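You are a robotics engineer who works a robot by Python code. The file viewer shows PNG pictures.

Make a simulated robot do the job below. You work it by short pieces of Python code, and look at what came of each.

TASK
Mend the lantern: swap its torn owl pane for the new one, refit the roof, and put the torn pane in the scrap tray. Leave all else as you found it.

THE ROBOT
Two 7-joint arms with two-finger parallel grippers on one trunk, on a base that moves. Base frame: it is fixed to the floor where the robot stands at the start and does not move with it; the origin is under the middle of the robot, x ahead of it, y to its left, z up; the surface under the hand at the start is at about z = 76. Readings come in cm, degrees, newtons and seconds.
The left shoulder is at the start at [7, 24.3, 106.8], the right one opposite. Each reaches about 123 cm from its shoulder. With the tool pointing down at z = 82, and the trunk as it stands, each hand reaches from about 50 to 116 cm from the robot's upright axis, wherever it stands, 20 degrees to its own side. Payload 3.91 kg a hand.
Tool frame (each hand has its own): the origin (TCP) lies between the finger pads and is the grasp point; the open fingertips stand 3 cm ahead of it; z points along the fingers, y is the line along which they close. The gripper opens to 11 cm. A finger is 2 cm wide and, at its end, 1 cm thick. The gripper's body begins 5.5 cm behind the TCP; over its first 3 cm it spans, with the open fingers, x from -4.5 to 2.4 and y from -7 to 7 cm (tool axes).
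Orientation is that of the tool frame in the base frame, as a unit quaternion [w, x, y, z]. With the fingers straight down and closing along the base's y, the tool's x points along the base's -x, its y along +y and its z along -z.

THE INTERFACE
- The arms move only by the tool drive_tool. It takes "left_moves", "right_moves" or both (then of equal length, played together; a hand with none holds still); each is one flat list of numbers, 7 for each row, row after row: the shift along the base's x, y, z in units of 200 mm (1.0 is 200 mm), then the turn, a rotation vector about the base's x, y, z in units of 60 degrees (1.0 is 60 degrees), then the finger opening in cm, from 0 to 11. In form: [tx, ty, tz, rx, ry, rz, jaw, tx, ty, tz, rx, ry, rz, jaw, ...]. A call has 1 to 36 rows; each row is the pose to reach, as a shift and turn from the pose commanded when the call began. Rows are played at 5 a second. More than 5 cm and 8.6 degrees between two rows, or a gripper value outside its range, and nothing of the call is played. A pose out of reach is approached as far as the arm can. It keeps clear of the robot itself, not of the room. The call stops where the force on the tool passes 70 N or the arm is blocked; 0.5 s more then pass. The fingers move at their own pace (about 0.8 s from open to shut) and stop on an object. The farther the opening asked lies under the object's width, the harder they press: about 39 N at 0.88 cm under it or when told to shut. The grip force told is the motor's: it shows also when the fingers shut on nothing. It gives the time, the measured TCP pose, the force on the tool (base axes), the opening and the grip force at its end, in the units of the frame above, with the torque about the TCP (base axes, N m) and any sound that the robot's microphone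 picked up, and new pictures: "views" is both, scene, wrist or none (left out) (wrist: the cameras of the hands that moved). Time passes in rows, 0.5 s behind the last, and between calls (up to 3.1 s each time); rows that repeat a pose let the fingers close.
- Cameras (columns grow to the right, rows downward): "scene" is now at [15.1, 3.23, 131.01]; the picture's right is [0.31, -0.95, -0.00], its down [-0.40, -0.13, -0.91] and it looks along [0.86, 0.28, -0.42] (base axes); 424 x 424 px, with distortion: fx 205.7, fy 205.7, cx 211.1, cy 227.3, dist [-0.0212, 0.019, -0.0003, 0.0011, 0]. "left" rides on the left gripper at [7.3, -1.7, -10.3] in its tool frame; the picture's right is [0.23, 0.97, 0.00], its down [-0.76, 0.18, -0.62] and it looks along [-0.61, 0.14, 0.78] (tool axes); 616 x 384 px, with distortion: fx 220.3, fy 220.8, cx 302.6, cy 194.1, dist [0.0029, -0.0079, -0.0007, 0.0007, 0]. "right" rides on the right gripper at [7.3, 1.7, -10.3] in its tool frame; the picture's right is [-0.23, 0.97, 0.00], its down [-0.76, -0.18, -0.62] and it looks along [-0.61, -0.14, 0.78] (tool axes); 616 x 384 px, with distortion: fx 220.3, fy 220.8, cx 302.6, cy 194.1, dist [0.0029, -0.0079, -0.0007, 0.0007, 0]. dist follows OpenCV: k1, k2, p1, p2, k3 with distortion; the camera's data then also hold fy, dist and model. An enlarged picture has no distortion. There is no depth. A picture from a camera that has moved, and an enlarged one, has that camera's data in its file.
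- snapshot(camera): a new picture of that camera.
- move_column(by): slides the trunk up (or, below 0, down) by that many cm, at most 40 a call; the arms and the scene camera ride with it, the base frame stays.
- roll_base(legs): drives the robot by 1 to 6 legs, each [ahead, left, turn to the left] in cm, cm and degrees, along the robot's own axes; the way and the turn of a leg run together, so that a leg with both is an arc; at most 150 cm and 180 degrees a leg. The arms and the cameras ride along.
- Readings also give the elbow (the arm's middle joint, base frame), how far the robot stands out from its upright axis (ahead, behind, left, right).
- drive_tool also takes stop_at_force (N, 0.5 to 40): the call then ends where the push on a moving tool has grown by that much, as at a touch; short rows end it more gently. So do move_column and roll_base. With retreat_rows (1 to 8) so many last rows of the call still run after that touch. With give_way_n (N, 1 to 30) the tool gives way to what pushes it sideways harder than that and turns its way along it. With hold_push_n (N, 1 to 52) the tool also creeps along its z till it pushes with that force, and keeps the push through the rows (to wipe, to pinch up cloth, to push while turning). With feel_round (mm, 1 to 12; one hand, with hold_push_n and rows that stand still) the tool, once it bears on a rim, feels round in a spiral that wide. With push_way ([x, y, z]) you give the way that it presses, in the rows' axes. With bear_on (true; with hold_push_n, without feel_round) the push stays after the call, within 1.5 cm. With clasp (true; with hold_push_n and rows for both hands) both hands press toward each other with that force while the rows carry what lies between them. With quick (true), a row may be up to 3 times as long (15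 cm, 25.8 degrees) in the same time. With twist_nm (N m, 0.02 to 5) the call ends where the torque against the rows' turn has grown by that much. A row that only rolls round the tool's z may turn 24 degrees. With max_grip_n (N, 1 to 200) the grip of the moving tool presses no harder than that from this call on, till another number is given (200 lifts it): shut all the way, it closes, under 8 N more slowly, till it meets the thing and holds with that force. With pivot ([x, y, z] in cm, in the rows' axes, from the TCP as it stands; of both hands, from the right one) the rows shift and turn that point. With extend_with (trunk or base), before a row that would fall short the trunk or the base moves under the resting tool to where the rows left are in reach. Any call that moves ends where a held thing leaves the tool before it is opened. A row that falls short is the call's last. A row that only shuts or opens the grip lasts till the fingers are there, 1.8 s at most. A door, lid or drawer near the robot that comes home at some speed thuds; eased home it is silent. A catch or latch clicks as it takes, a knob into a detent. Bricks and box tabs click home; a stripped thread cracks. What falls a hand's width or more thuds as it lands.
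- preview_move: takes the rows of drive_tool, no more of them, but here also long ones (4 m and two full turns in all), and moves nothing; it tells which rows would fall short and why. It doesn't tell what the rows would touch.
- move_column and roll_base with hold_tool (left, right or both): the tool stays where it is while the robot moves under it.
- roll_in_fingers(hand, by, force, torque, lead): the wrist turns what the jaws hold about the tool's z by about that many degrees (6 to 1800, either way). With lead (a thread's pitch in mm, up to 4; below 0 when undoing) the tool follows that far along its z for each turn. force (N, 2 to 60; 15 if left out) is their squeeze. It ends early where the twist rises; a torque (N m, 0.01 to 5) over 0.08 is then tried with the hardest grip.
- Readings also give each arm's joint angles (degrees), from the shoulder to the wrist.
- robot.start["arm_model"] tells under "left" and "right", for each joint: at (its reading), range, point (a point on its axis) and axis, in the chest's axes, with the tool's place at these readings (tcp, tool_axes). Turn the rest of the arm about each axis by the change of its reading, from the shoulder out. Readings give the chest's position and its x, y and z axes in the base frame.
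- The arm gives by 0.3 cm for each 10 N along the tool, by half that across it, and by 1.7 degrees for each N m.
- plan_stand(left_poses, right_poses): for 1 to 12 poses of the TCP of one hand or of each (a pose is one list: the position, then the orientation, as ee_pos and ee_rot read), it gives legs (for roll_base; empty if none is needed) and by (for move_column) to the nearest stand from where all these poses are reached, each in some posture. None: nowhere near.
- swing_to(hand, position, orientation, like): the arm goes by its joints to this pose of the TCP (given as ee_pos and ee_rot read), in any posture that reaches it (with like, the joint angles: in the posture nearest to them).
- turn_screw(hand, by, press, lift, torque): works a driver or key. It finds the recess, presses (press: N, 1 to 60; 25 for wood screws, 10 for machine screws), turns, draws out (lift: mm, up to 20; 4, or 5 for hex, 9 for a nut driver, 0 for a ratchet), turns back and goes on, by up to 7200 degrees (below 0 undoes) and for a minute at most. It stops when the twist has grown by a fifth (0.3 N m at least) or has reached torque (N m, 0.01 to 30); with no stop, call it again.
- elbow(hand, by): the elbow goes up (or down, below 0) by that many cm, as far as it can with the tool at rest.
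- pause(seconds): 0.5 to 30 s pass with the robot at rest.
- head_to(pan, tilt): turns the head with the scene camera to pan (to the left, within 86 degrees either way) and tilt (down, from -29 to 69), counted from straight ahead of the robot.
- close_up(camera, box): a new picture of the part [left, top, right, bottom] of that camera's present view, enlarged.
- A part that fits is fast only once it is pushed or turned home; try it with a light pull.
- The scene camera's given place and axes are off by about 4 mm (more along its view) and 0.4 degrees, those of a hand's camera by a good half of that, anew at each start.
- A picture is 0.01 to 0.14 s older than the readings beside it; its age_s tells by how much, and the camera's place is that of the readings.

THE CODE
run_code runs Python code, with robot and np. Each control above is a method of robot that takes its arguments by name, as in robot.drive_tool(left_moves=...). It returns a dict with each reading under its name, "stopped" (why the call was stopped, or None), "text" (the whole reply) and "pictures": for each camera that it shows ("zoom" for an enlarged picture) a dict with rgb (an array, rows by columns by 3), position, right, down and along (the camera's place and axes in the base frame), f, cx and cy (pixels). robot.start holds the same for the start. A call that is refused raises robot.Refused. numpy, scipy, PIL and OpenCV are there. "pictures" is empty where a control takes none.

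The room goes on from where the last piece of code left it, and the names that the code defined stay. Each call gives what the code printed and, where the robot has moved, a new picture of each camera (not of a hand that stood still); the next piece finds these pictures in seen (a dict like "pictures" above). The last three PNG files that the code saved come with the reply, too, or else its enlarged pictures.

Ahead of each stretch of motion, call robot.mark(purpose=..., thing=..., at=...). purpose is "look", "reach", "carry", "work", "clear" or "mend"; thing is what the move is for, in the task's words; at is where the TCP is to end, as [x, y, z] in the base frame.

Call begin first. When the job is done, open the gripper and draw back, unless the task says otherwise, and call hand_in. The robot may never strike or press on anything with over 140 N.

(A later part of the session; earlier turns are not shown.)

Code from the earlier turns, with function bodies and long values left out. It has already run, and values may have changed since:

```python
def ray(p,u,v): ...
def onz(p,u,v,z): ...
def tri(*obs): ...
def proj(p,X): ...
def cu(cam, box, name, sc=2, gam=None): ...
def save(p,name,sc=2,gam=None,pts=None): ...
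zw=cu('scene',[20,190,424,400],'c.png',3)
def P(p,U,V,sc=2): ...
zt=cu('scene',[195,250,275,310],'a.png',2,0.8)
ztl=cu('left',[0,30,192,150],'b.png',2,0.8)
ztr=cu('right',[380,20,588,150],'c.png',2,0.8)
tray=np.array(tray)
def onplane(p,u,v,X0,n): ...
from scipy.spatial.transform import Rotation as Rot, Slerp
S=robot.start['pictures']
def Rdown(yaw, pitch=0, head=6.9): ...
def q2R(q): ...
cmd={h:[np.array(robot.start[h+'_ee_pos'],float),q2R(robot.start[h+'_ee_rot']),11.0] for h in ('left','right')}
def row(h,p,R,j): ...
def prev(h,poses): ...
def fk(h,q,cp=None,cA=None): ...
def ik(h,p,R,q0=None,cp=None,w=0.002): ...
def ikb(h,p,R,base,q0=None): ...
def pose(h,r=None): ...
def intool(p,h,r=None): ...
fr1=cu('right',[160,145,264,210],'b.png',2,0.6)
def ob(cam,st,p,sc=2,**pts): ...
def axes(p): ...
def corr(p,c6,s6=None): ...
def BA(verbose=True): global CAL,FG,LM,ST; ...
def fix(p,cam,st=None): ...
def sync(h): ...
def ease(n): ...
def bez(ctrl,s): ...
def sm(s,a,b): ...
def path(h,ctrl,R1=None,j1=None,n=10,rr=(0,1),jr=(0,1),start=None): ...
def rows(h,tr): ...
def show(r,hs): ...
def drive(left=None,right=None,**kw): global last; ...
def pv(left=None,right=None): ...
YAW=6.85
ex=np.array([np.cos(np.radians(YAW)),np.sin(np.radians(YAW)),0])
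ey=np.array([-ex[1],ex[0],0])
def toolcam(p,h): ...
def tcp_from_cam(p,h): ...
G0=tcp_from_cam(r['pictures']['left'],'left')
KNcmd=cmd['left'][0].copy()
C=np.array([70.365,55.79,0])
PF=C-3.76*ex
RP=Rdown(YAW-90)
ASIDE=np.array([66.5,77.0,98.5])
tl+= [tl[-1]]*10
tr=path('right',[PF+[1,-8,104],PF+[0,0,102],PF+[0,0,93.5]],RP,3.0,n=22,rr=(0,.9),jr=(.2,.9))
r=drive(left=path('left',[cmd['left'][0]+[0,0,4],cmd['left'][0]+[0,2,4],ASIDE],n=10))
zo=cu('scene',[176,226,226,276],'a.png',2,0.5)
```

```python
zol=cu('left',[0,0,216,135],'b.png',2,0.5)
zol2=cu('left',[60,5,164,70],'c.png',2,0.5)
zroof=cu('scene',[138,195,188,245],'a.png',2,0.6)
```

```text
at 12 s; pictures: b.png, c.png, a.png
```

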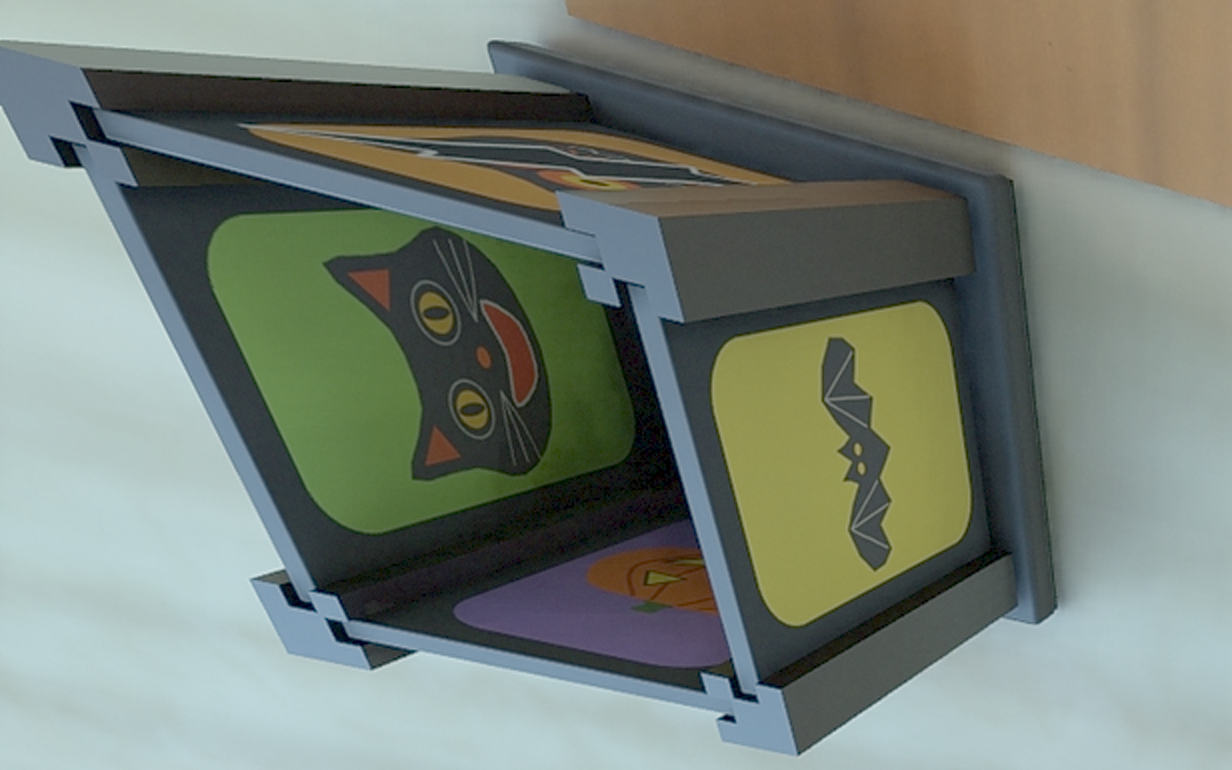

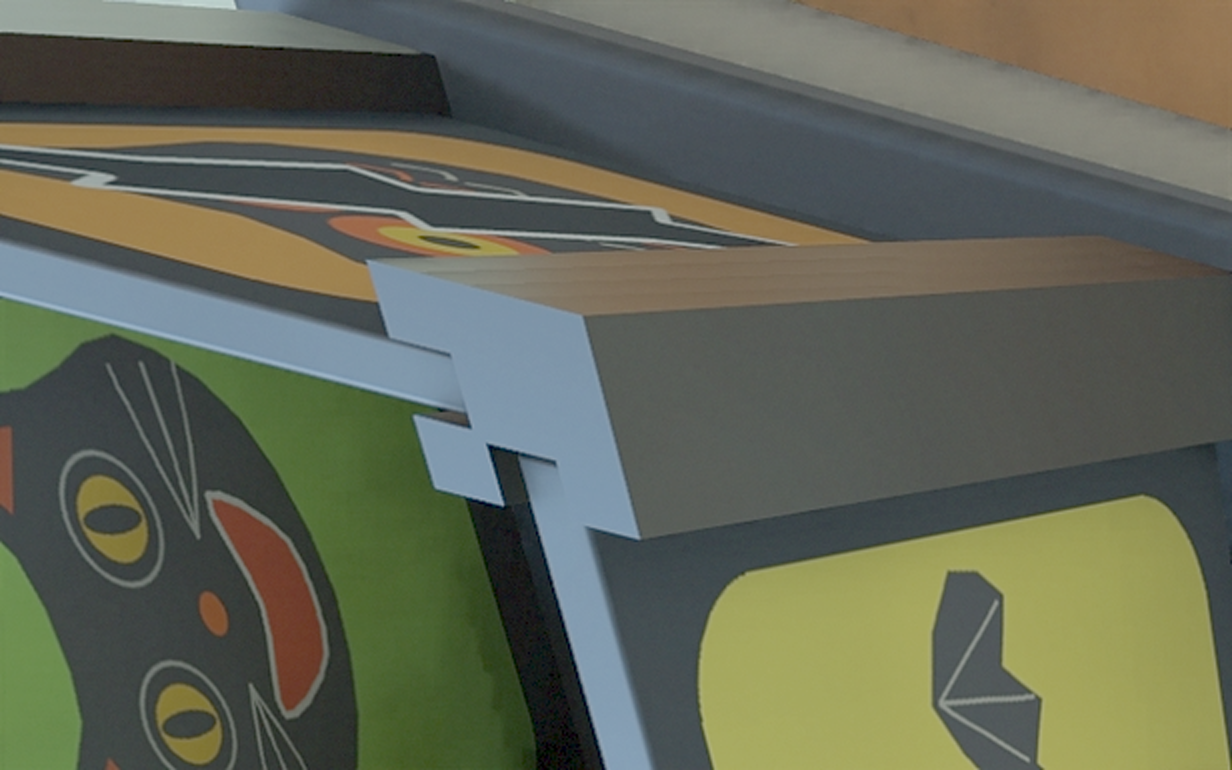

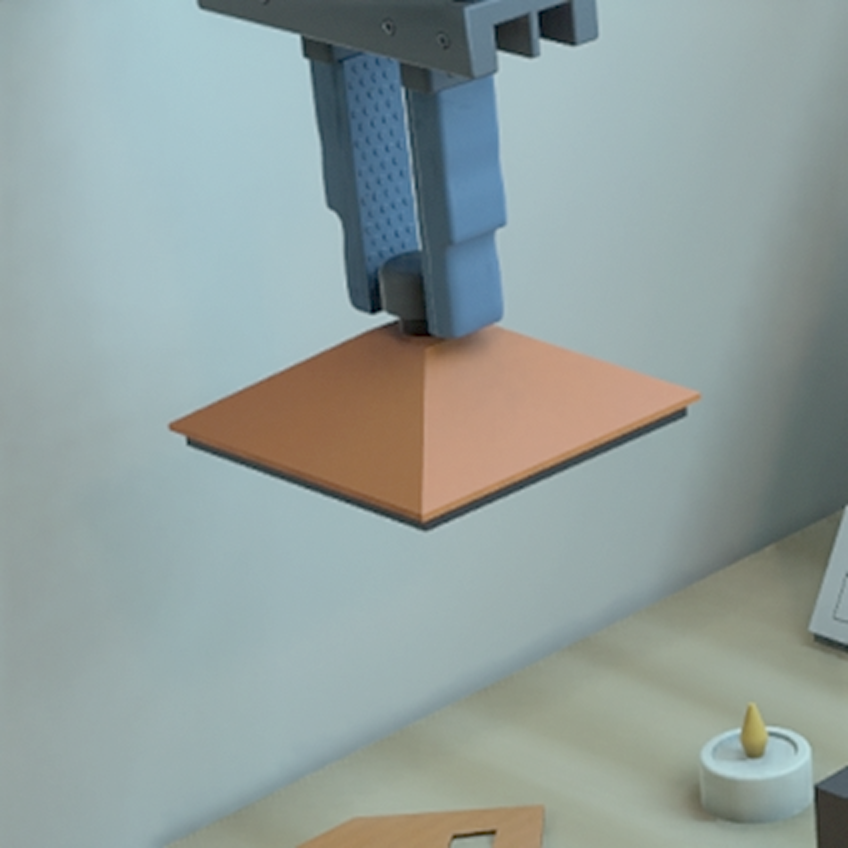

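```python
ob('left',3,zol,pNLo=(661,218),pNLi=(557,191),pNRi=(80,68),pFLo=(798,755),pFRo=(287,649),pFRs=(251,581),card=(569,14))
ob('scene',3,zo,pNLo=(171,262),pNLi=(209,277),pNRi=(396,347),pNRo=(438,364),pNRs=(473,342),pFRo=(651,226),pFRs=(620,246),pFLo=(392,135),card=(401,752))
BA()
def loc(X): X=np.array(X)-C; return np.array([X@ex,X@ey,X[2]])
for k in LM:
    if k[0]=='p': print(k,loc(LM[k]))
zt_=np.mean([LM[k][2] for k in LM if k[0]=='p']); print(zt_)
Z=fix(zol,'left',3);Z2=fix(zol2,'left',3)
print('left post');
for uv in [(367,260),(583,316),(639,540),(388,337),(452,354),(471,429),(413,414),(433,488),(504,507),(487,444),(557,462)]: print(uv,loc(onz(*P(Z2,*uv),zt_)))
print('right post')
for uv in [(80,68),(98,108),(70,102),(87,140),(120,148),(137,185)]: print(uv,loc(onz(*P(Z,*uv),zt_)))
print('pane top')
for z in (zt_-.1,zt_-.2,zt_-.3):
    print(z,[loc(onz(*P(Z,*uv),z))[:2] for uv in [(94,110),(106,136),(300,163),(300,187),(560,228),(560,252)]],[loc(onz(*P(fix(zo,'scene',3),*uv),z))[:2] for uv in [(300,306),(308,300)]])
```

```text
cost 25.78376625860401 134
{'scene': array([ 0.171, -0.094, -0.338, -0.128, -0.086, -0.223]), 'left': array([-0.025,  0.196, -0.217, -0.144, -0.015,  0.043]), 'right': array([ 0.016,  0.083,  0.465,  0.221, -0.143, -0.033])} [0.963 5.494 3.057]
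('left', 0) [-0.009  0.012  0.019 -0.056  0.023 -0.035]
('left', 1) [-0.02  -0.015 -0.019  0.032 -0.033 -0.014]
('left', 2) [ 0.024 -0.     0.012  0.02   0.028  0.019]
('left', 3) [-0.001  0.022 -0.012 -0.017 -0.013 -0.008]
('right', 0) [-0.001  0.001  0.012 -0.004 -0.002 -0.003]
('right', 1) [ 0.002 -0.019 -0.008  0.036 -0.011 -0.01 ]
('scene', 0) [-0.006 -0.005 -0.026  0.009 -0.004  0.02 ]
('scene', 1) [ 0.009  0.002  0.009 -0.017  0.006 -0.008]
('scene', 2) [-0.     0.001  0.006  0.005  0.003 -0.008]
('scene', 3) [-0.001  0.     0.008 -0.003 -0.008 -0.013]
beak [98.155  0.167 80.844]
card [65.171 51.261 75.802]
ce1 [70.038 51.761 82.07 ]
ce2 [71.737 51.958 82.08 ]
dot [97.066  9.247 81.475]
eL [98.124  1.038 82.032]
eR [98.375 -0.629 82.006]
mTL [96.499 13.479 85.626]
nose [70.9   51.867 81.365]
oTL [98.012  3.598 85.616]
oTR [98.981 -3.203 85.585]
pFLo [74.305 60.805 86.926]
pFRo [75.273 51.9   86.972]
pFRs [73.975 51.773 86.982]
pNLi [65.519 58.396 86.951]
pNLo [65.377 59.785 86.895]
pNRi [66.264 52.253 86.996]
rBL [95.229 14.381 75.797]
rBR [97.409 -4.434 75.972]
rTL [95.321 14.402 77.844]
rTR [97.625 -4.427 77.893]
red [97.149  8.765 80.264]
rfl [74.974 61.671 87.178]
rfr [76.25  51.176 87.182]
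rnl [64.494 60.407 87.17 ]
rnr [65.735 49.913 87.178]
sL [96.581 15.786 76.276]
sR [99.316 -5.448 76.209]
topnr [69.306 54.459 89.751]
outliers [('nose', 'scene', 1, array([-0.5,  3.7]))]
pFLo [ 4.51   4.509 86.926]
pFRo [ 4.409 -4.448 86.972]
pFRs [ 3.105 -4.419 86.982]
pNLi [-4.5    3.165 86.951]
pNLo [-4.476  4.561 86.895]
pNRi [-4.494 -3.023 86.996]
86.9535402628851
left post
(367, 260) [-4.484  3.141 86.954]
(583, 316) [-4.483  4.552 86.954]
(639, 540) [-3.072  4.531 86.954]
(388, 337) [-4.023  3.124 86.954]
(452, 354) [-4.018  3.545 86.954]
(471, 429) [-3.55   3.523 86.954]
(413, 414) [-3.553  3.135 86.954]
(433, 488) [-3.079  3.117 86.954]
(504, 507) [-3.069  3.598 86.954]
(487, 444) [-3.475  3.608 86.954]
(557, 462) [-3.472  4.082 86.954]
right post
(80, 68) [-4.489 -3.063 86.954]
(98, 108) [-4.029 -3.083 86.954]
(70, 102) [-4.014 -3.443 86.954]
(87, 140) [-3.562 -3.47  86.954]
(120, 148) [-3.566 -3.045 86.954]
(137, 185) [-3.112 -3.059 86.954]
pane top
86.8535402628851 [array([-3.967, -3.258]), array([-3.658, -3.268]), array([-3.958, -0.593]), array([-3.628, -0.74 ]), array([-3.974,  2.959]), array([-3.634,  2.845])] [array([-4.155,  0.404]), array([-3.8  ,  0.441])]
86.7535402628851 [array([-3.945, -3.362]), array([-3.634, -3.372]), array([-3.936, -0.685]), array([-3.604, -0.832]), array([-3.952,  2.883]), array([-3.61 ,  2.769])] [array([-4.025,  0.521]), array([-3.669,  0.558])]
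86.6535402628851 [array([-3.923, -3.466]), array([-3.611, -3.476]), array([-3.914, -0.777]), array([-3.581, -0.925]), array([-3.93 ,  2.807]), array([-3.587,  2.692])] [array([-3.894,  0.638]), array([-3.537,  0.675])]
at 12 s; pictures: none, as the robot has not moved
```

```python
print('left',tcp_from_cam(zol,'left')[0],cmd['left'][0])
sr=robot.snapshot(camera='right')['pictures']['right']
t,R=tcp_from_cam(sr,'right'); print(t,cmd['right'][0],tcp_from_cam(fr1,'right')[0],np.degrees((R*cmd['right'][1].inv()).as_rotvec()))
cmd['right'][0]=t; cmd['right'][1]=R
PF=C-3.785*ex+.04*ey
GP=PF+[0,0,88.2]
robot.mark(purpose='reach',thing='torn owl pane',at=GP.tolist())
r=drive(right=path('right',[PF+[1,-8,102],PF+[0,0,101],PF+[0,0,96],GP],RP,2.6,n=23,rr=(0,.88),jr=(.2,.85)))
zp=cu('right',[150,20,470,220],'a.png',2,0.5)
zpl=cu('left',[0,0,216,135],'b.png',2,0.5)
zps=cu('scene',[170,212,230,272],'c.png',2,0.5)
t,R=tcp_from_cam(zp,'right'); print(loc(t),np.degrees((R*RP.inv()).as_rotvec()))
```

```text
left [66.275 77.015 98.466] [66.5 77.  98.5]
[ 73.539   9.091 102.651] [ 73.53   8.89 102.71] [ 73.549   9.063 102.641] [-0.121  0.048  0.054]
t 17.6 stopped: None
right_ee_pos: [66.41, 55.29, 88.41]
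right_ee_rot: [0.003, 0.665, 0.747, 0.001]
right_wrist_force: [0.2, 0.1, 0.2]
right_ft_torque: [0.0, -0.03, 0.03]
right_width: 2.51
right_grasp_force: 0.1
right_joint angles: [92.0, -11.8, -91.1, 51.8, -88.4, 89.6, -8.3]
right_elbow: [60.25, 4.51, 108.51]
right joints allow a turn about the tool's z of: [180.0, -160.0]
right err [-0.192 -0.088  0.21 ] [-0.142 -0.333 -0.203]
[-3.993 -0.011 88.394] [-0.147 -0.343 -0.127]
at 18 s; pictures: scene, right, a.png, b.png, c.png
```

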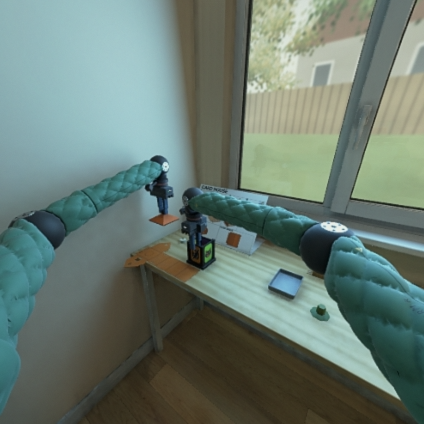

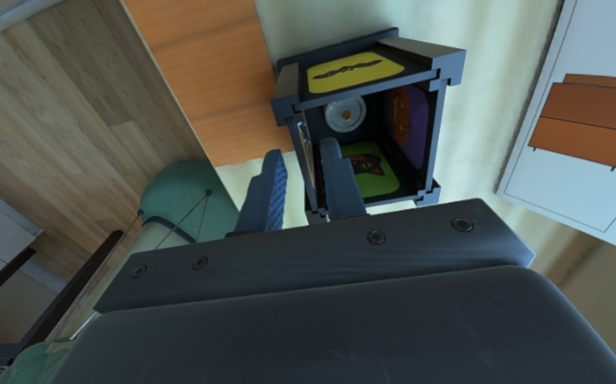

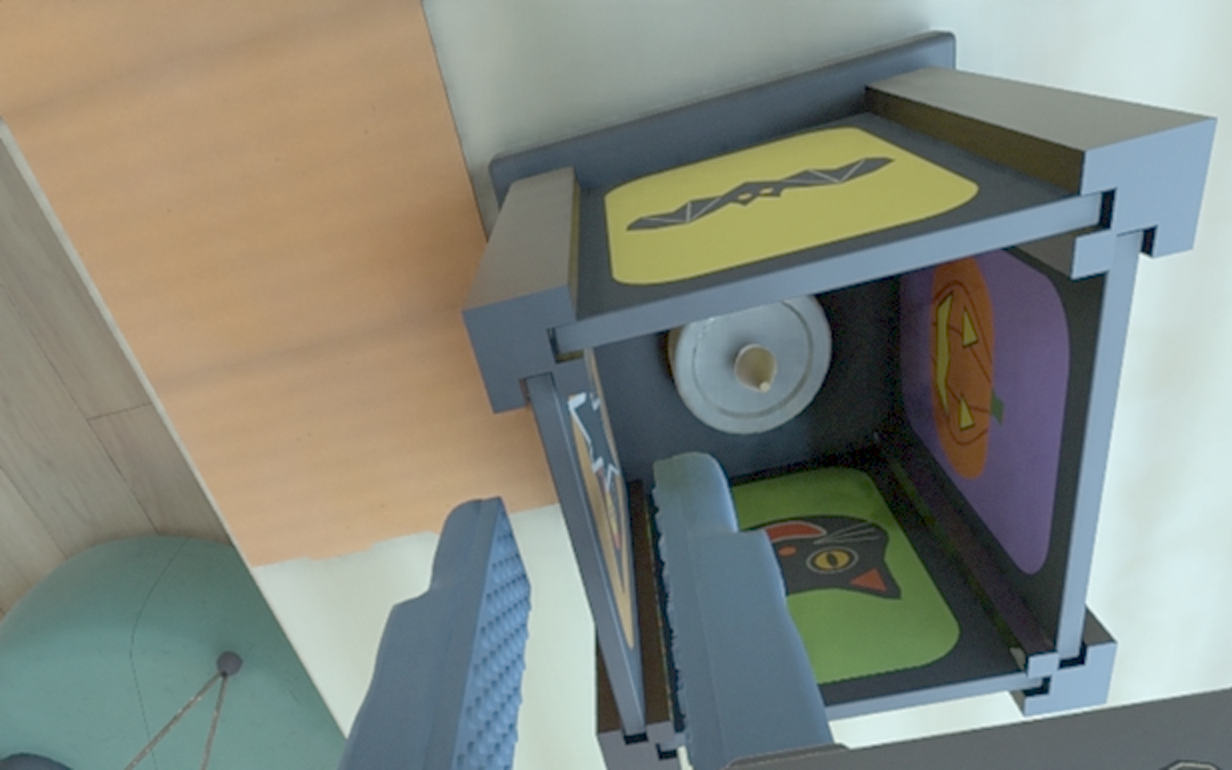

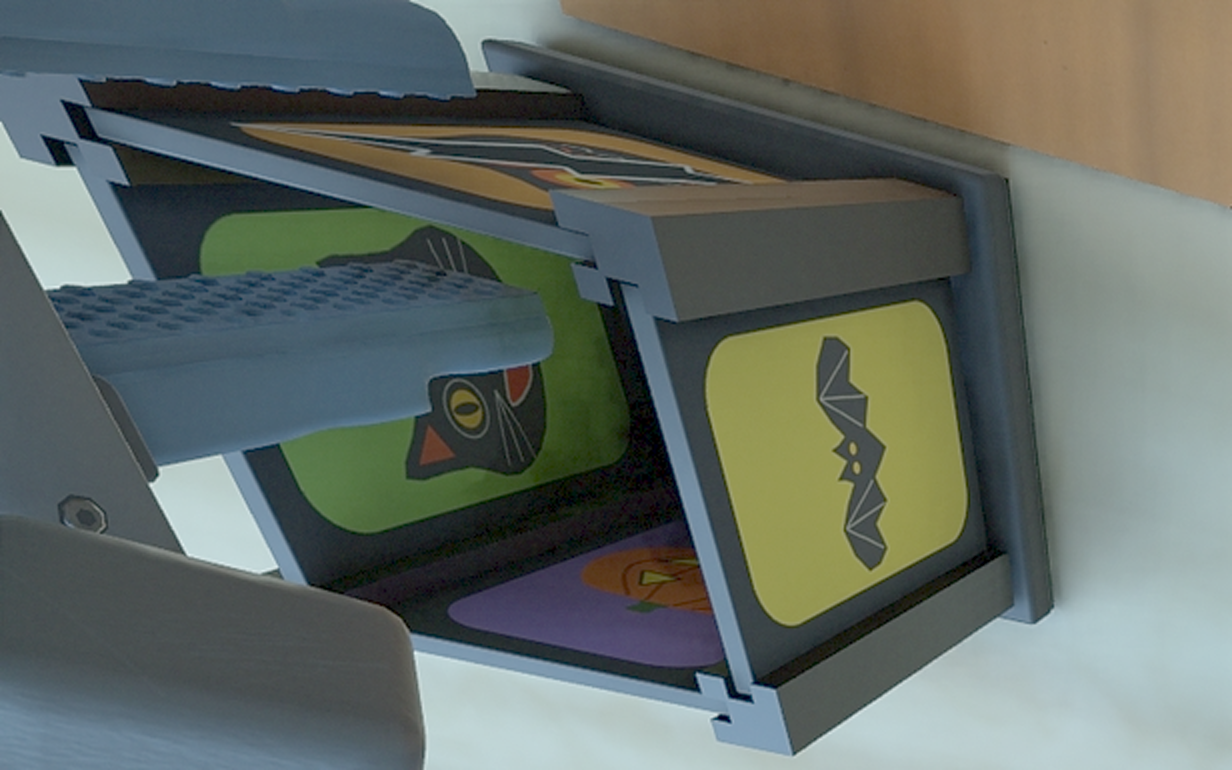

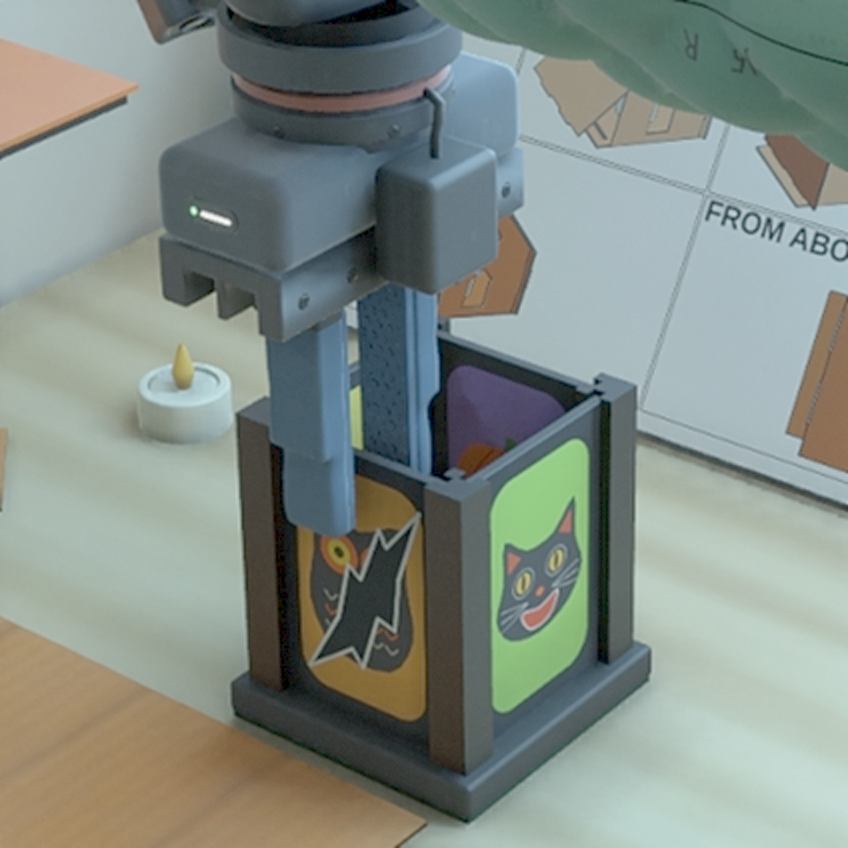

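```python
ob('right',4,zp,pNLo=(462,312),pNLi=(494,414),pFLo=(1217,117),pFRs=(1025,716),pNRi=(597,733))
ob('left',4,zpl,pNLo=(653,217),pNLi=(550,190),pFLo=(792,755),card=(563,13))
ob('scene',4,zps,pNLo=(235,412),pNRi=(425,486),pNRo=(460,501),pNRs=(489,482),pFRo=(637,386),pFRs=(611,402),card=(427,825))
BA(False); print(CAL,FG); print([(k,ST[k]) for k in ST if k[1]==4])
for k in LM:
    if k[0]=='p': print(k,loc(LM[k]))
zt_=np.mean([LM[k][2] for k in LM if k[0]=='p' and k not in('pNRo','pNRs')]); print(zt_)
zp2=cu('right',[250,85,354,150],'a.png',2,0.45)
zp3=cu('right',[265,170,369,235],'b.png',2,0.45)
Z=fix(zp,'right',4)
for uv in [(519,379),(554,371),(528,405),(560,397),(621,729),(645,724),(624,745),(648,741)]: print(uv,loc(onz(*P(Z,*uv),zt_)))
for uv in [(535,410),(560,404),(620,720),(640,716)]: print('pane',uv,loc(onz(*P(Z,*uv),zt_-.25)))
for uv in [(501,496),(653,462)]: print('tips',uv,loc(onz(*P(Z,*uv),85.34)),onz(*P(toolcam(zp,'right'),*uv),3.05))
```

```text
{'scene': array([ 0.153, -0.136, -0.441, -0.069, -0.096, -0.252]), 'left': array([-0.038,  0.212, -0.432, -0.139,  0.024,  0.035]), 'right': array([ 0.023,  0.069,  0.257,  0.125, -0.167, -0.011])} [0.979 5.584 3.103]
[(('left', 4), array([ 0.051, -0.031, -0.007,  0.033,  0.061,  0.052])), (('right', 4), array([ 0.009, -0.037, -0.021,  0.002, -0.024,  0.047])), (('scene', 4), array([-0.003, -0.   ,  0.012,  0.007, -0.01 , -0.024]))]
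pFLo [ 4.382  4.471 87.169]
pFRo [ 4.307 -4.505 87.191]
pFRs [ 2.992 -4.471 87.2  ]
pNLi [-4.6    3.096 87.17 ]
pNLo [-4.586  4.494 87.14 ]
pNRi [-4.589 -3.086 87.208]
pNRo [-7.544 -6.839 89.461]
pNRs [-5.099 -5.943 88.601]
87.17985543656609
(519, 379) [-4.126  3.479 87.18 ]
(554, 371) [-3.641  3.473 87.18 ]
(528, 405) [-4.107  3.107 87.18 ]
(560, 397) [-3.653  3.112 87.18 ]
(621, 729) [-4.132 -3.085 87.18 ]
(645, 724) [-3.684 -3.068 87.18 ]
(624, 745) [-4.162 -3.49  87.18 ]
(648, 741) [-3.712 -3.495 87.18 ]
pane (535, 410) [-4.071  2.925 86.93 ]
pane (560, 404) [-3.707  2.926 86.93 ]
pane (620, 720) [-4.143 -3.088 86.93 ]
pane (640, 716) [-3.765 -3.078 86.93 ]
tips (501, 496) [-5.288  1.02  85.34 ] [ 0.991 -1.333  3.05 ]
tips (653, 462) [-2.641  1.021 85.34 ] [1.007 1.318 3.05 ]
at 18 s; pictures: a.png, b.png
```

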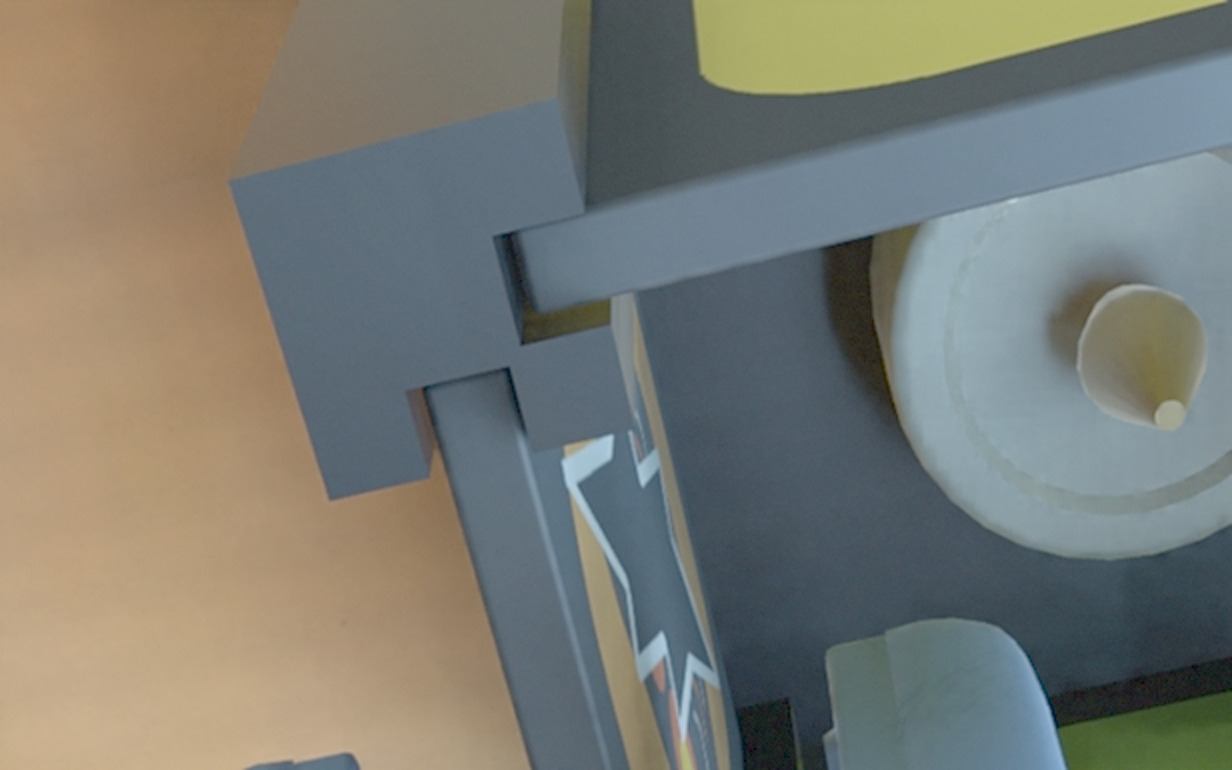

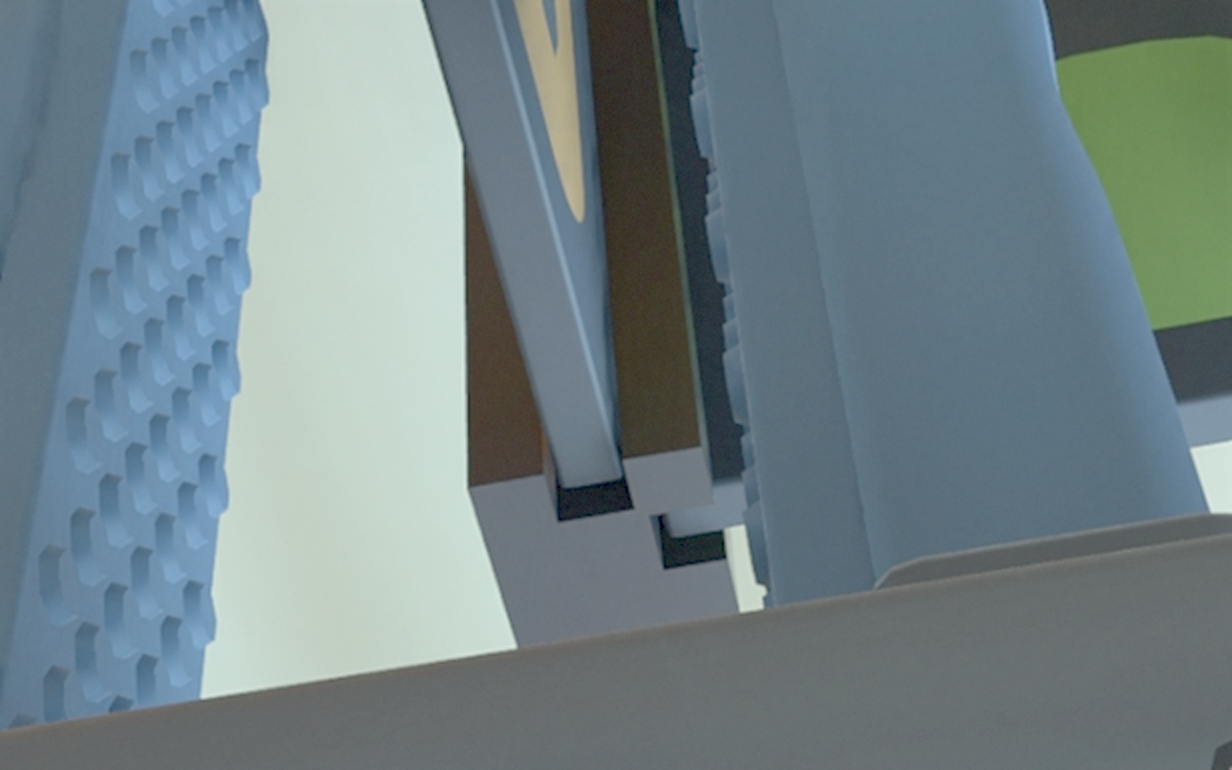

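```python
RPc=Rot.from_rotvec(np.radians([.13,.3,-.1]))*RP
r=drive(right=[(cmd['right'][0]+.08*ex,RPc,0)],max_grip_n=20)
g1=cu('right',[150,20,470,220],'c.png',2,0.5)
t,R=tcp_from_cam(g1,'right'); print(loc(t),np.degrees((R*RP.inv()).as_rotvec()))
GPcmd=cmd['right'][0].copy(); GPact=(t,R)
assert .1<r['right_width']<.6 and np.linalg.norm(r['right_wrist_force'])<5
robot.mark(purpose='carry',thing='torn owl pane',at=(GPcmd+[0,0,10.8]).tolist())
r=drive(right=path('right',[GPcmd+[0,0,10.8]],n=12),stop_at_force=8)
g2=cu('right',[150,20,470,220],'a.png',2,0.5)
t,R=tcp_from_cam(g2,'right'); print(loc(t),np.degrees((R*RP.inv()).as_rotvec()))
g2s=cu('scene',[165,202,235,272],'b.png',2,0.5)
```

```text
t 18.8 stopped: None
right_ee_pos: [66.65, 55.11, 88.31]
right_ee_rot: [0.0, 0.665, 0.747, -0.001]
right_wrist_force: [-2.4, -0.5, 0.1]
right_ft_torque: [0.02, 0.04, 0.02]
right_width: 0.34
right_grasp_force: 38.4
right_joint angles: [91.8, -11.7, -90.9, 51.5, -88.2, 89.6, -8.6]
right_elbow: [60.13, 4.24, 108.44]
right joints allow a turn about the tool's z of: [180.0, -160.0]
right err [-0.032 -0.278  0.11 ] [-0.216 -0.224 -0.102]
[-3.991 -0.005 88.506] [-0.174  0.19  -0.224]
t 23.7 stopped: None
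right_ee_pos: [66.54, 55.24, 99.22]
right_ee_rot: [0.0, 0.665, 0.747, -0.002]
right_wrist_force: [0.3, -0.2, -0.7]
right_ft_torque: [0.02, -0.01, 0.01]
right_width: 0.32
right_grasp_force: 20.7
right_joint angles: [97.9, -12.4, -87.5, 49.4, -84.9, 95.3, -9.7]
right_elbow: [59.07, 4.12, 113.95]
right joints allow a turn about the tool's z of: [180.0, -160.0]
right err [-0.142 -0.148  0.22 ] [-0.302 -0.148 -0.102]
[-3.828 -0.218 99.194] [-0.247  0.133 -0.245]
at 24 s; pictures: scene, right, c.png, a.png, b.png
```

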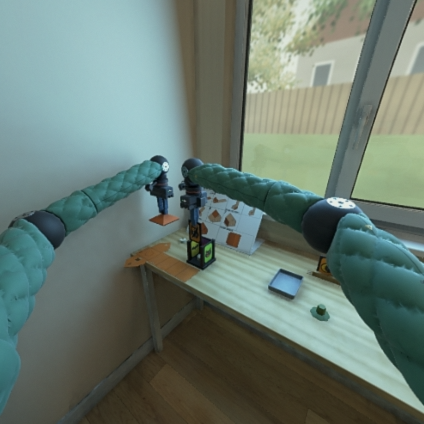

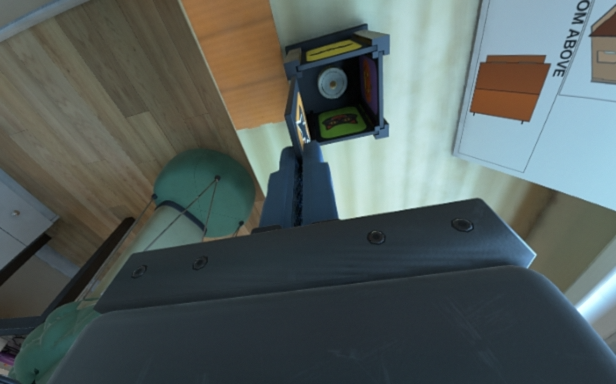

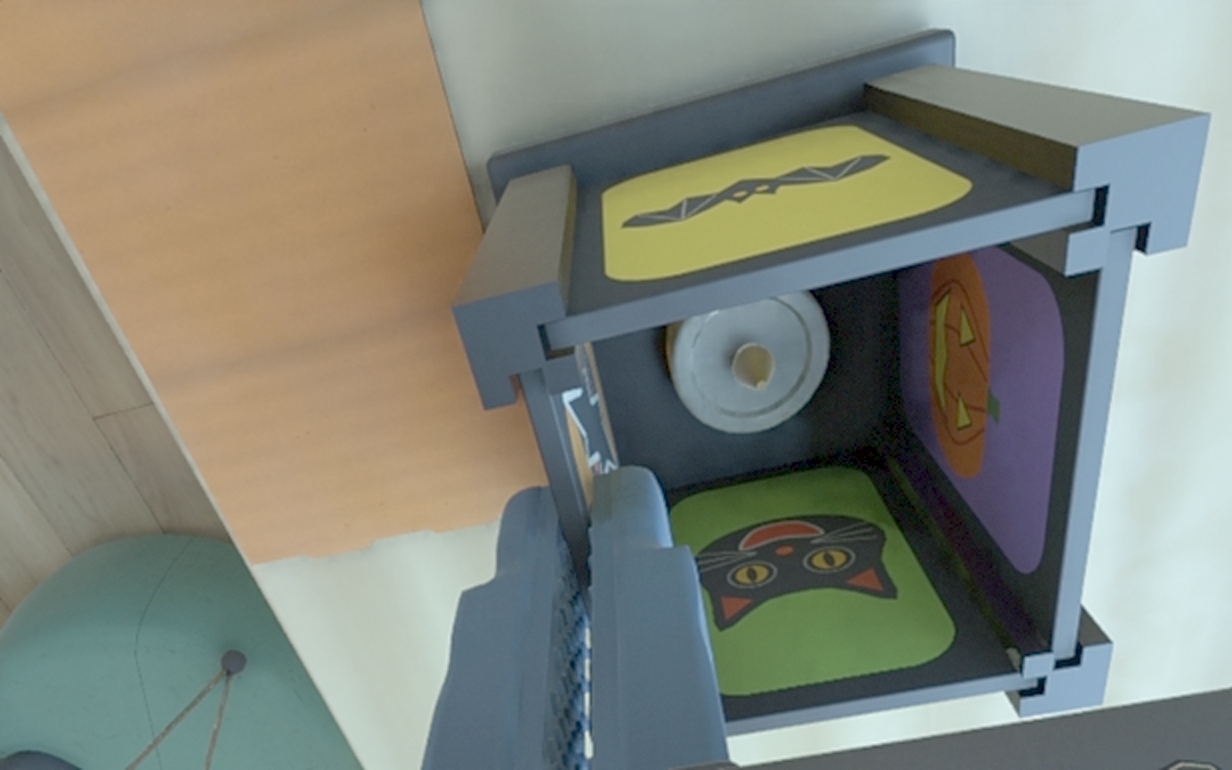

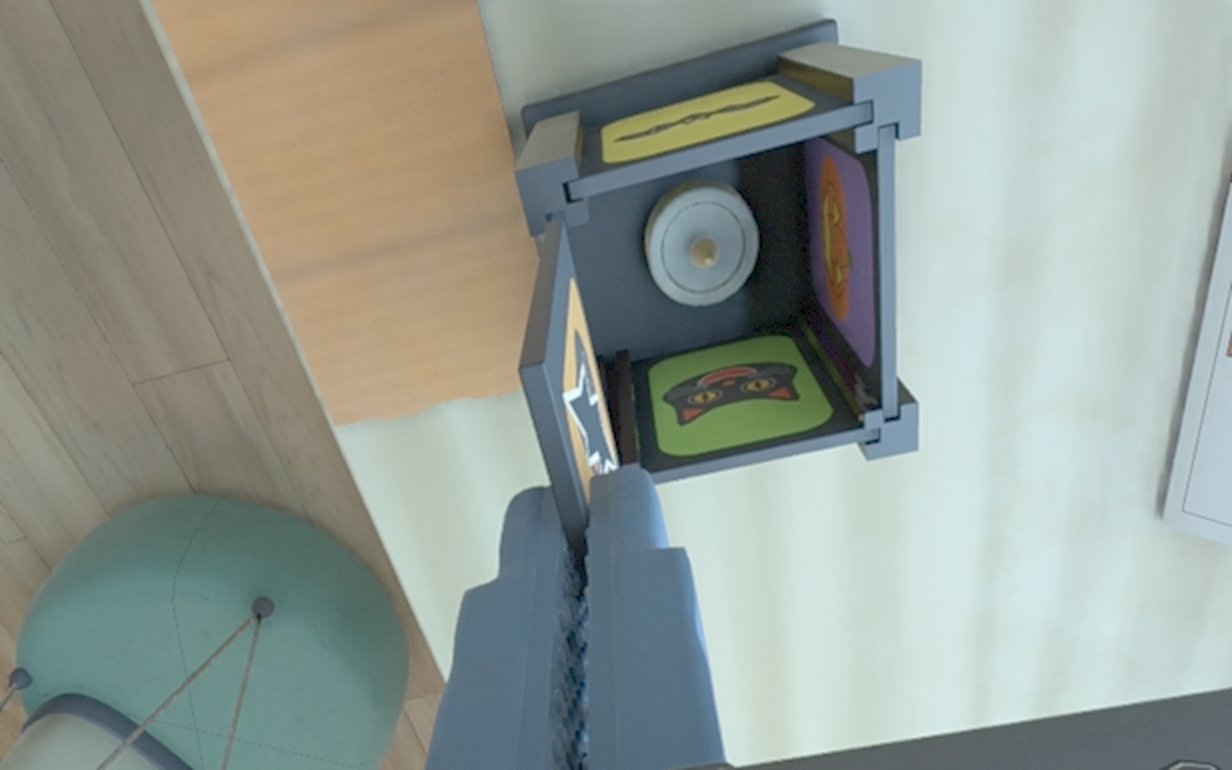

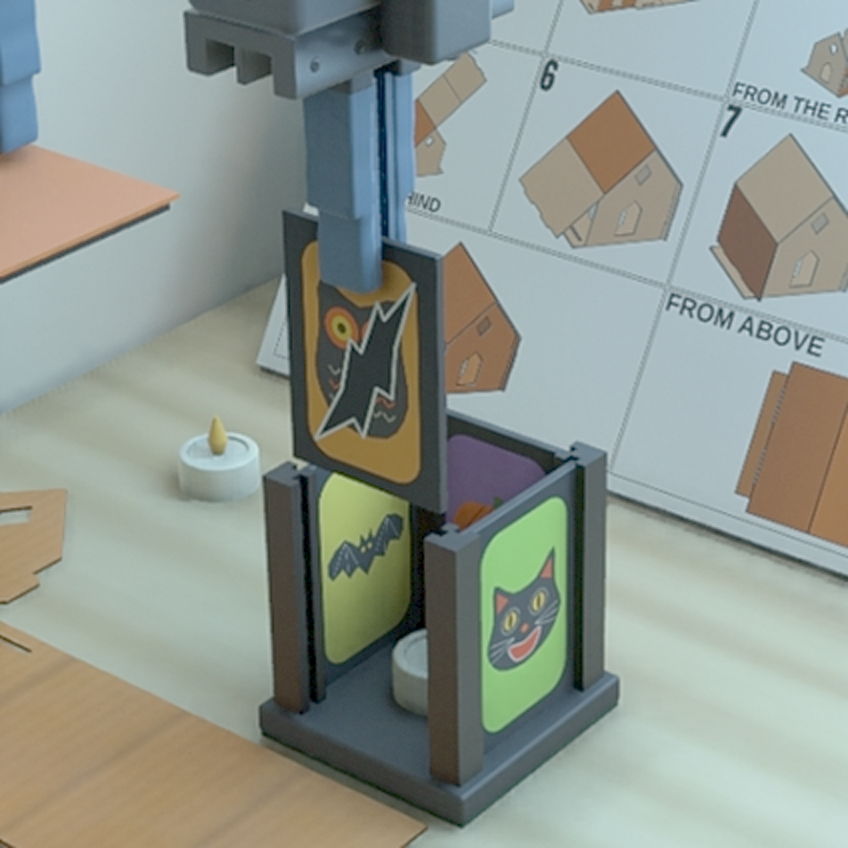

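```python
g2l=cu('left',[0,0,160,100],'a.png',2,0.5)
g2r=cu('right',[250,50,370,125],'b.png',2,0.45)
Zs=fix(g2s,'scene')
for uv in [(283,210),(436,260),(294,457),(440,514)]: print(uv,loc(onplane(*P(Zs,*uv),C+(-3.86-.19)*ex,ex)))
for uv in [(262,473),(424,537),(455,549),(607,447)]: print('post',uv,loc(onz(*P(Zs,*uv),87.18)))
# window sill
Z0=fix(zw,'scene',0)
print('table back',onz(*P(Z0,700,609,3),76),onz(*P(Z0,900,628,3),76))
for xx in (102,105,108,111): print(xx,onplane(*P(Z0,700,526,3),[xx,20,0],ex))
print(loc(tray.mean(0)),[loc(x) for x in tray])
tray2=[]
for n,a,b,c in [('nl',(149,445),(618,207),(1090,102)),('nr',(409,480),(168,153),(619,266)),('fr',(437,273),(491,697),(562,729)),('fl',(209,249),(836,730),(927,622))]:
    X,e=tri(P(fix(zt,'scene',0),*a),P(fix(ztl,'left',0),*b),P(fix(ztr,'right',0),*c)); tray2.append(X); print(n,X,loc(X),e)
TC=np.mean(tray2,0); print(TC,loc(TC),loc(LM['mTL']),loc(LM['oTL']),loc(LM['oTR']),LM['rBL'],LM['card'])
```

```text
(283, 210) [-4.05   3.377 97.719]
(436, 260) [-4.05  -3.395 97.655]
(294, 457) [-4.05   3.394 88.027]
(440, 514) [-4.05  -3.373 87.997]
post (262, 473) [-4.516  4.579 87.18 ]
post (424, 537) [-4.529 -3.03  87.18 ]
post (455, 549) [-4.519 -4.398 87.18 ]
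post (607, 447) [ 4.643 -4.32  87.18 ]
table back [112.575  18.142  76.   ] [116.815 -14.225  76.   ]
102 [102.308  17.435  95.559]
105 [105.25   17.921  94.357]
108 [108.191  18.407  93.154]
111 [111.133  18.893  91.951]
[  7.018 -36.809  78.074] [array([  0.641, -32.113,  78.095]), array([  0.673, -41.58 ,  77.972]), array([ 13.455, -41.463,  78.071]), array([ 13.302, -32.079,  78.158])]
nl [74.932 23.732 78.089] [  0.711 -32.374  78.089] [0.02, 0.03, 0.01]
nr [76.067 14.314 78.057] [  0.714 -41.86   78.057] [0.13, 0.08, 0.07]
fr [88.761 15.982 78.154] [ 13.517 -41.718  78.154] [0.09, 0.04, 0.06]
fl [87.541 25.307 78.154] [ 13.418 -32.314  78.154] [0.09, 0.1, 0.03]
[81.825 19.834 78.114] [  7.09  -37.066  78.114] [ 20.781 -45.12   85.845] [ 21.086 -55.1    85.846] [ 21.261 -61.961  85.801] [95.11  14.372 76.031] [65.073 51.189 76.024]
at 24 s; pictures: a.png, b.png
```

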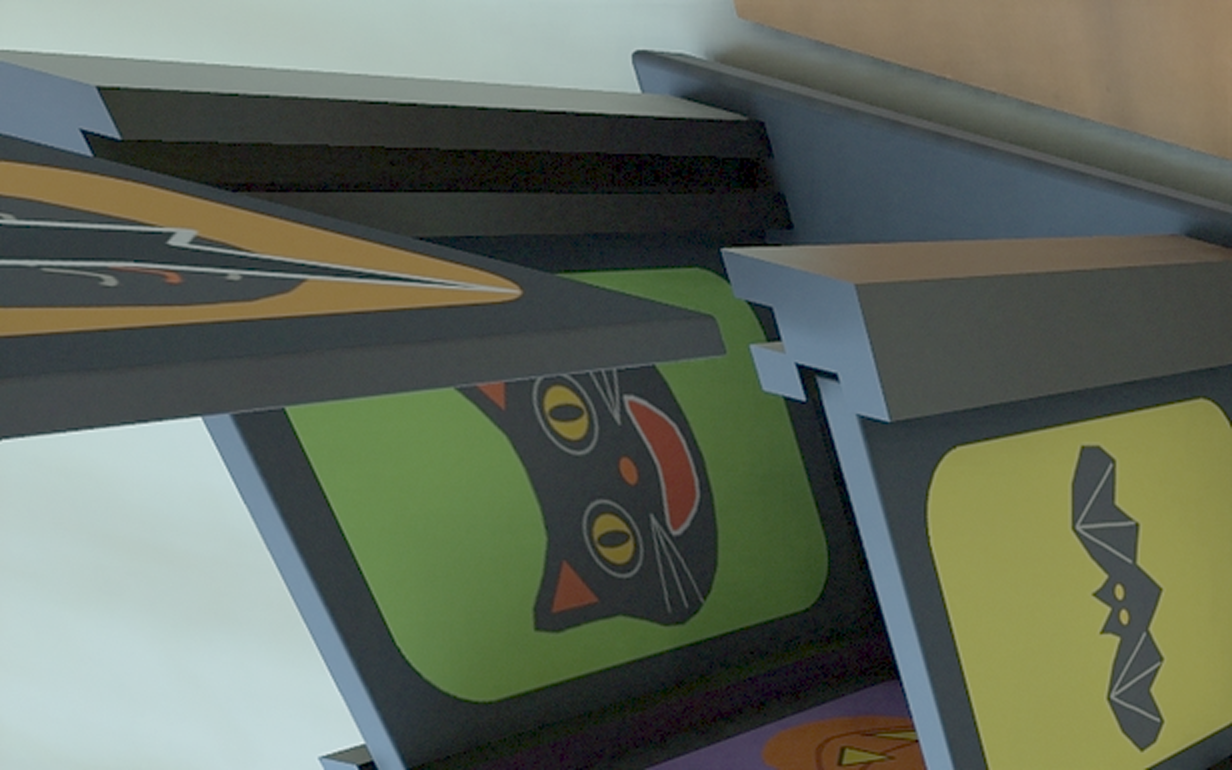

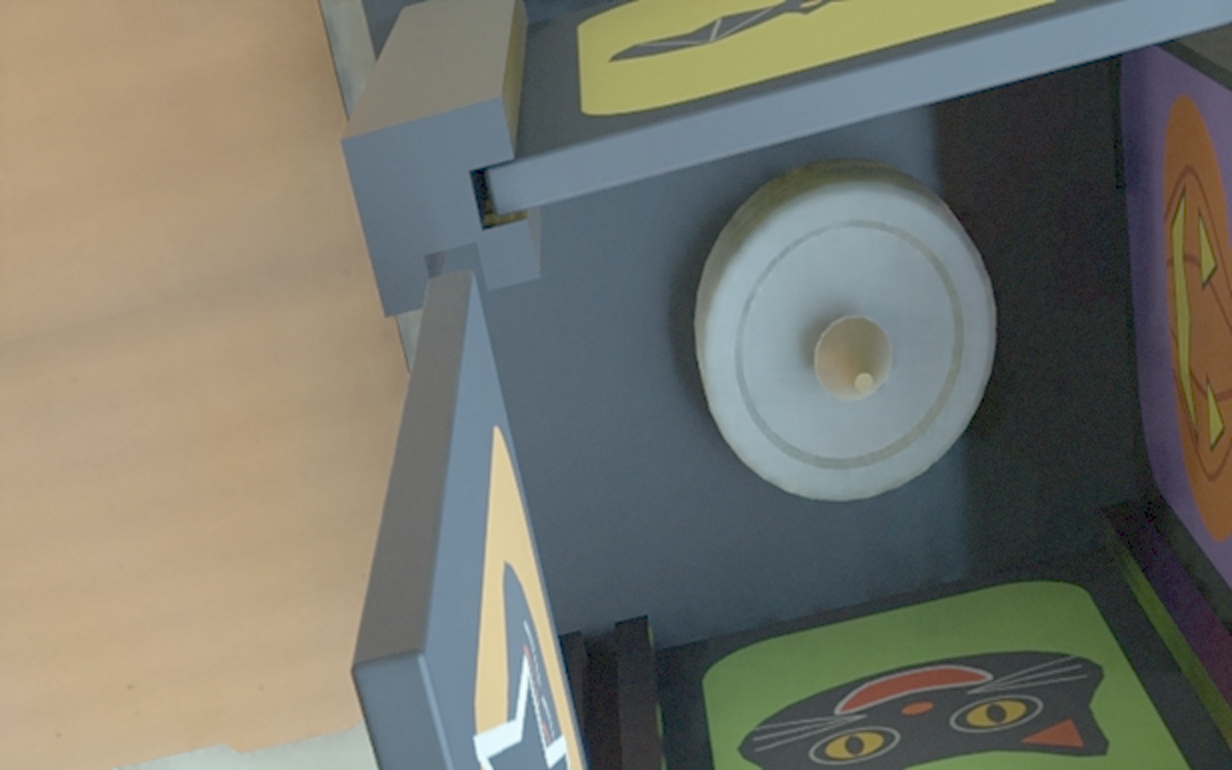

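```python
def crop(p,box,name,sc=6,gam=.7):
    a=p['rgb'][box[1]:box[3],box[0]:box[2]]; q=dict(p); q['rgb']=a; q['cx']=p['cx']-box[0]; q['cy']=p['cy']-box[1]; save(q,name,sc,gam); return q
c1=crop(S['left'],[0,200,150,384],'a.png',5)
c2=crop(S['scene'],[170,180,300,260],'b.png',8)
c3=cu('scene',[250,190,370,310],'c.png',2,.7)
```

```text
at 24 s; pictures: a.png, b.png, c.png
```

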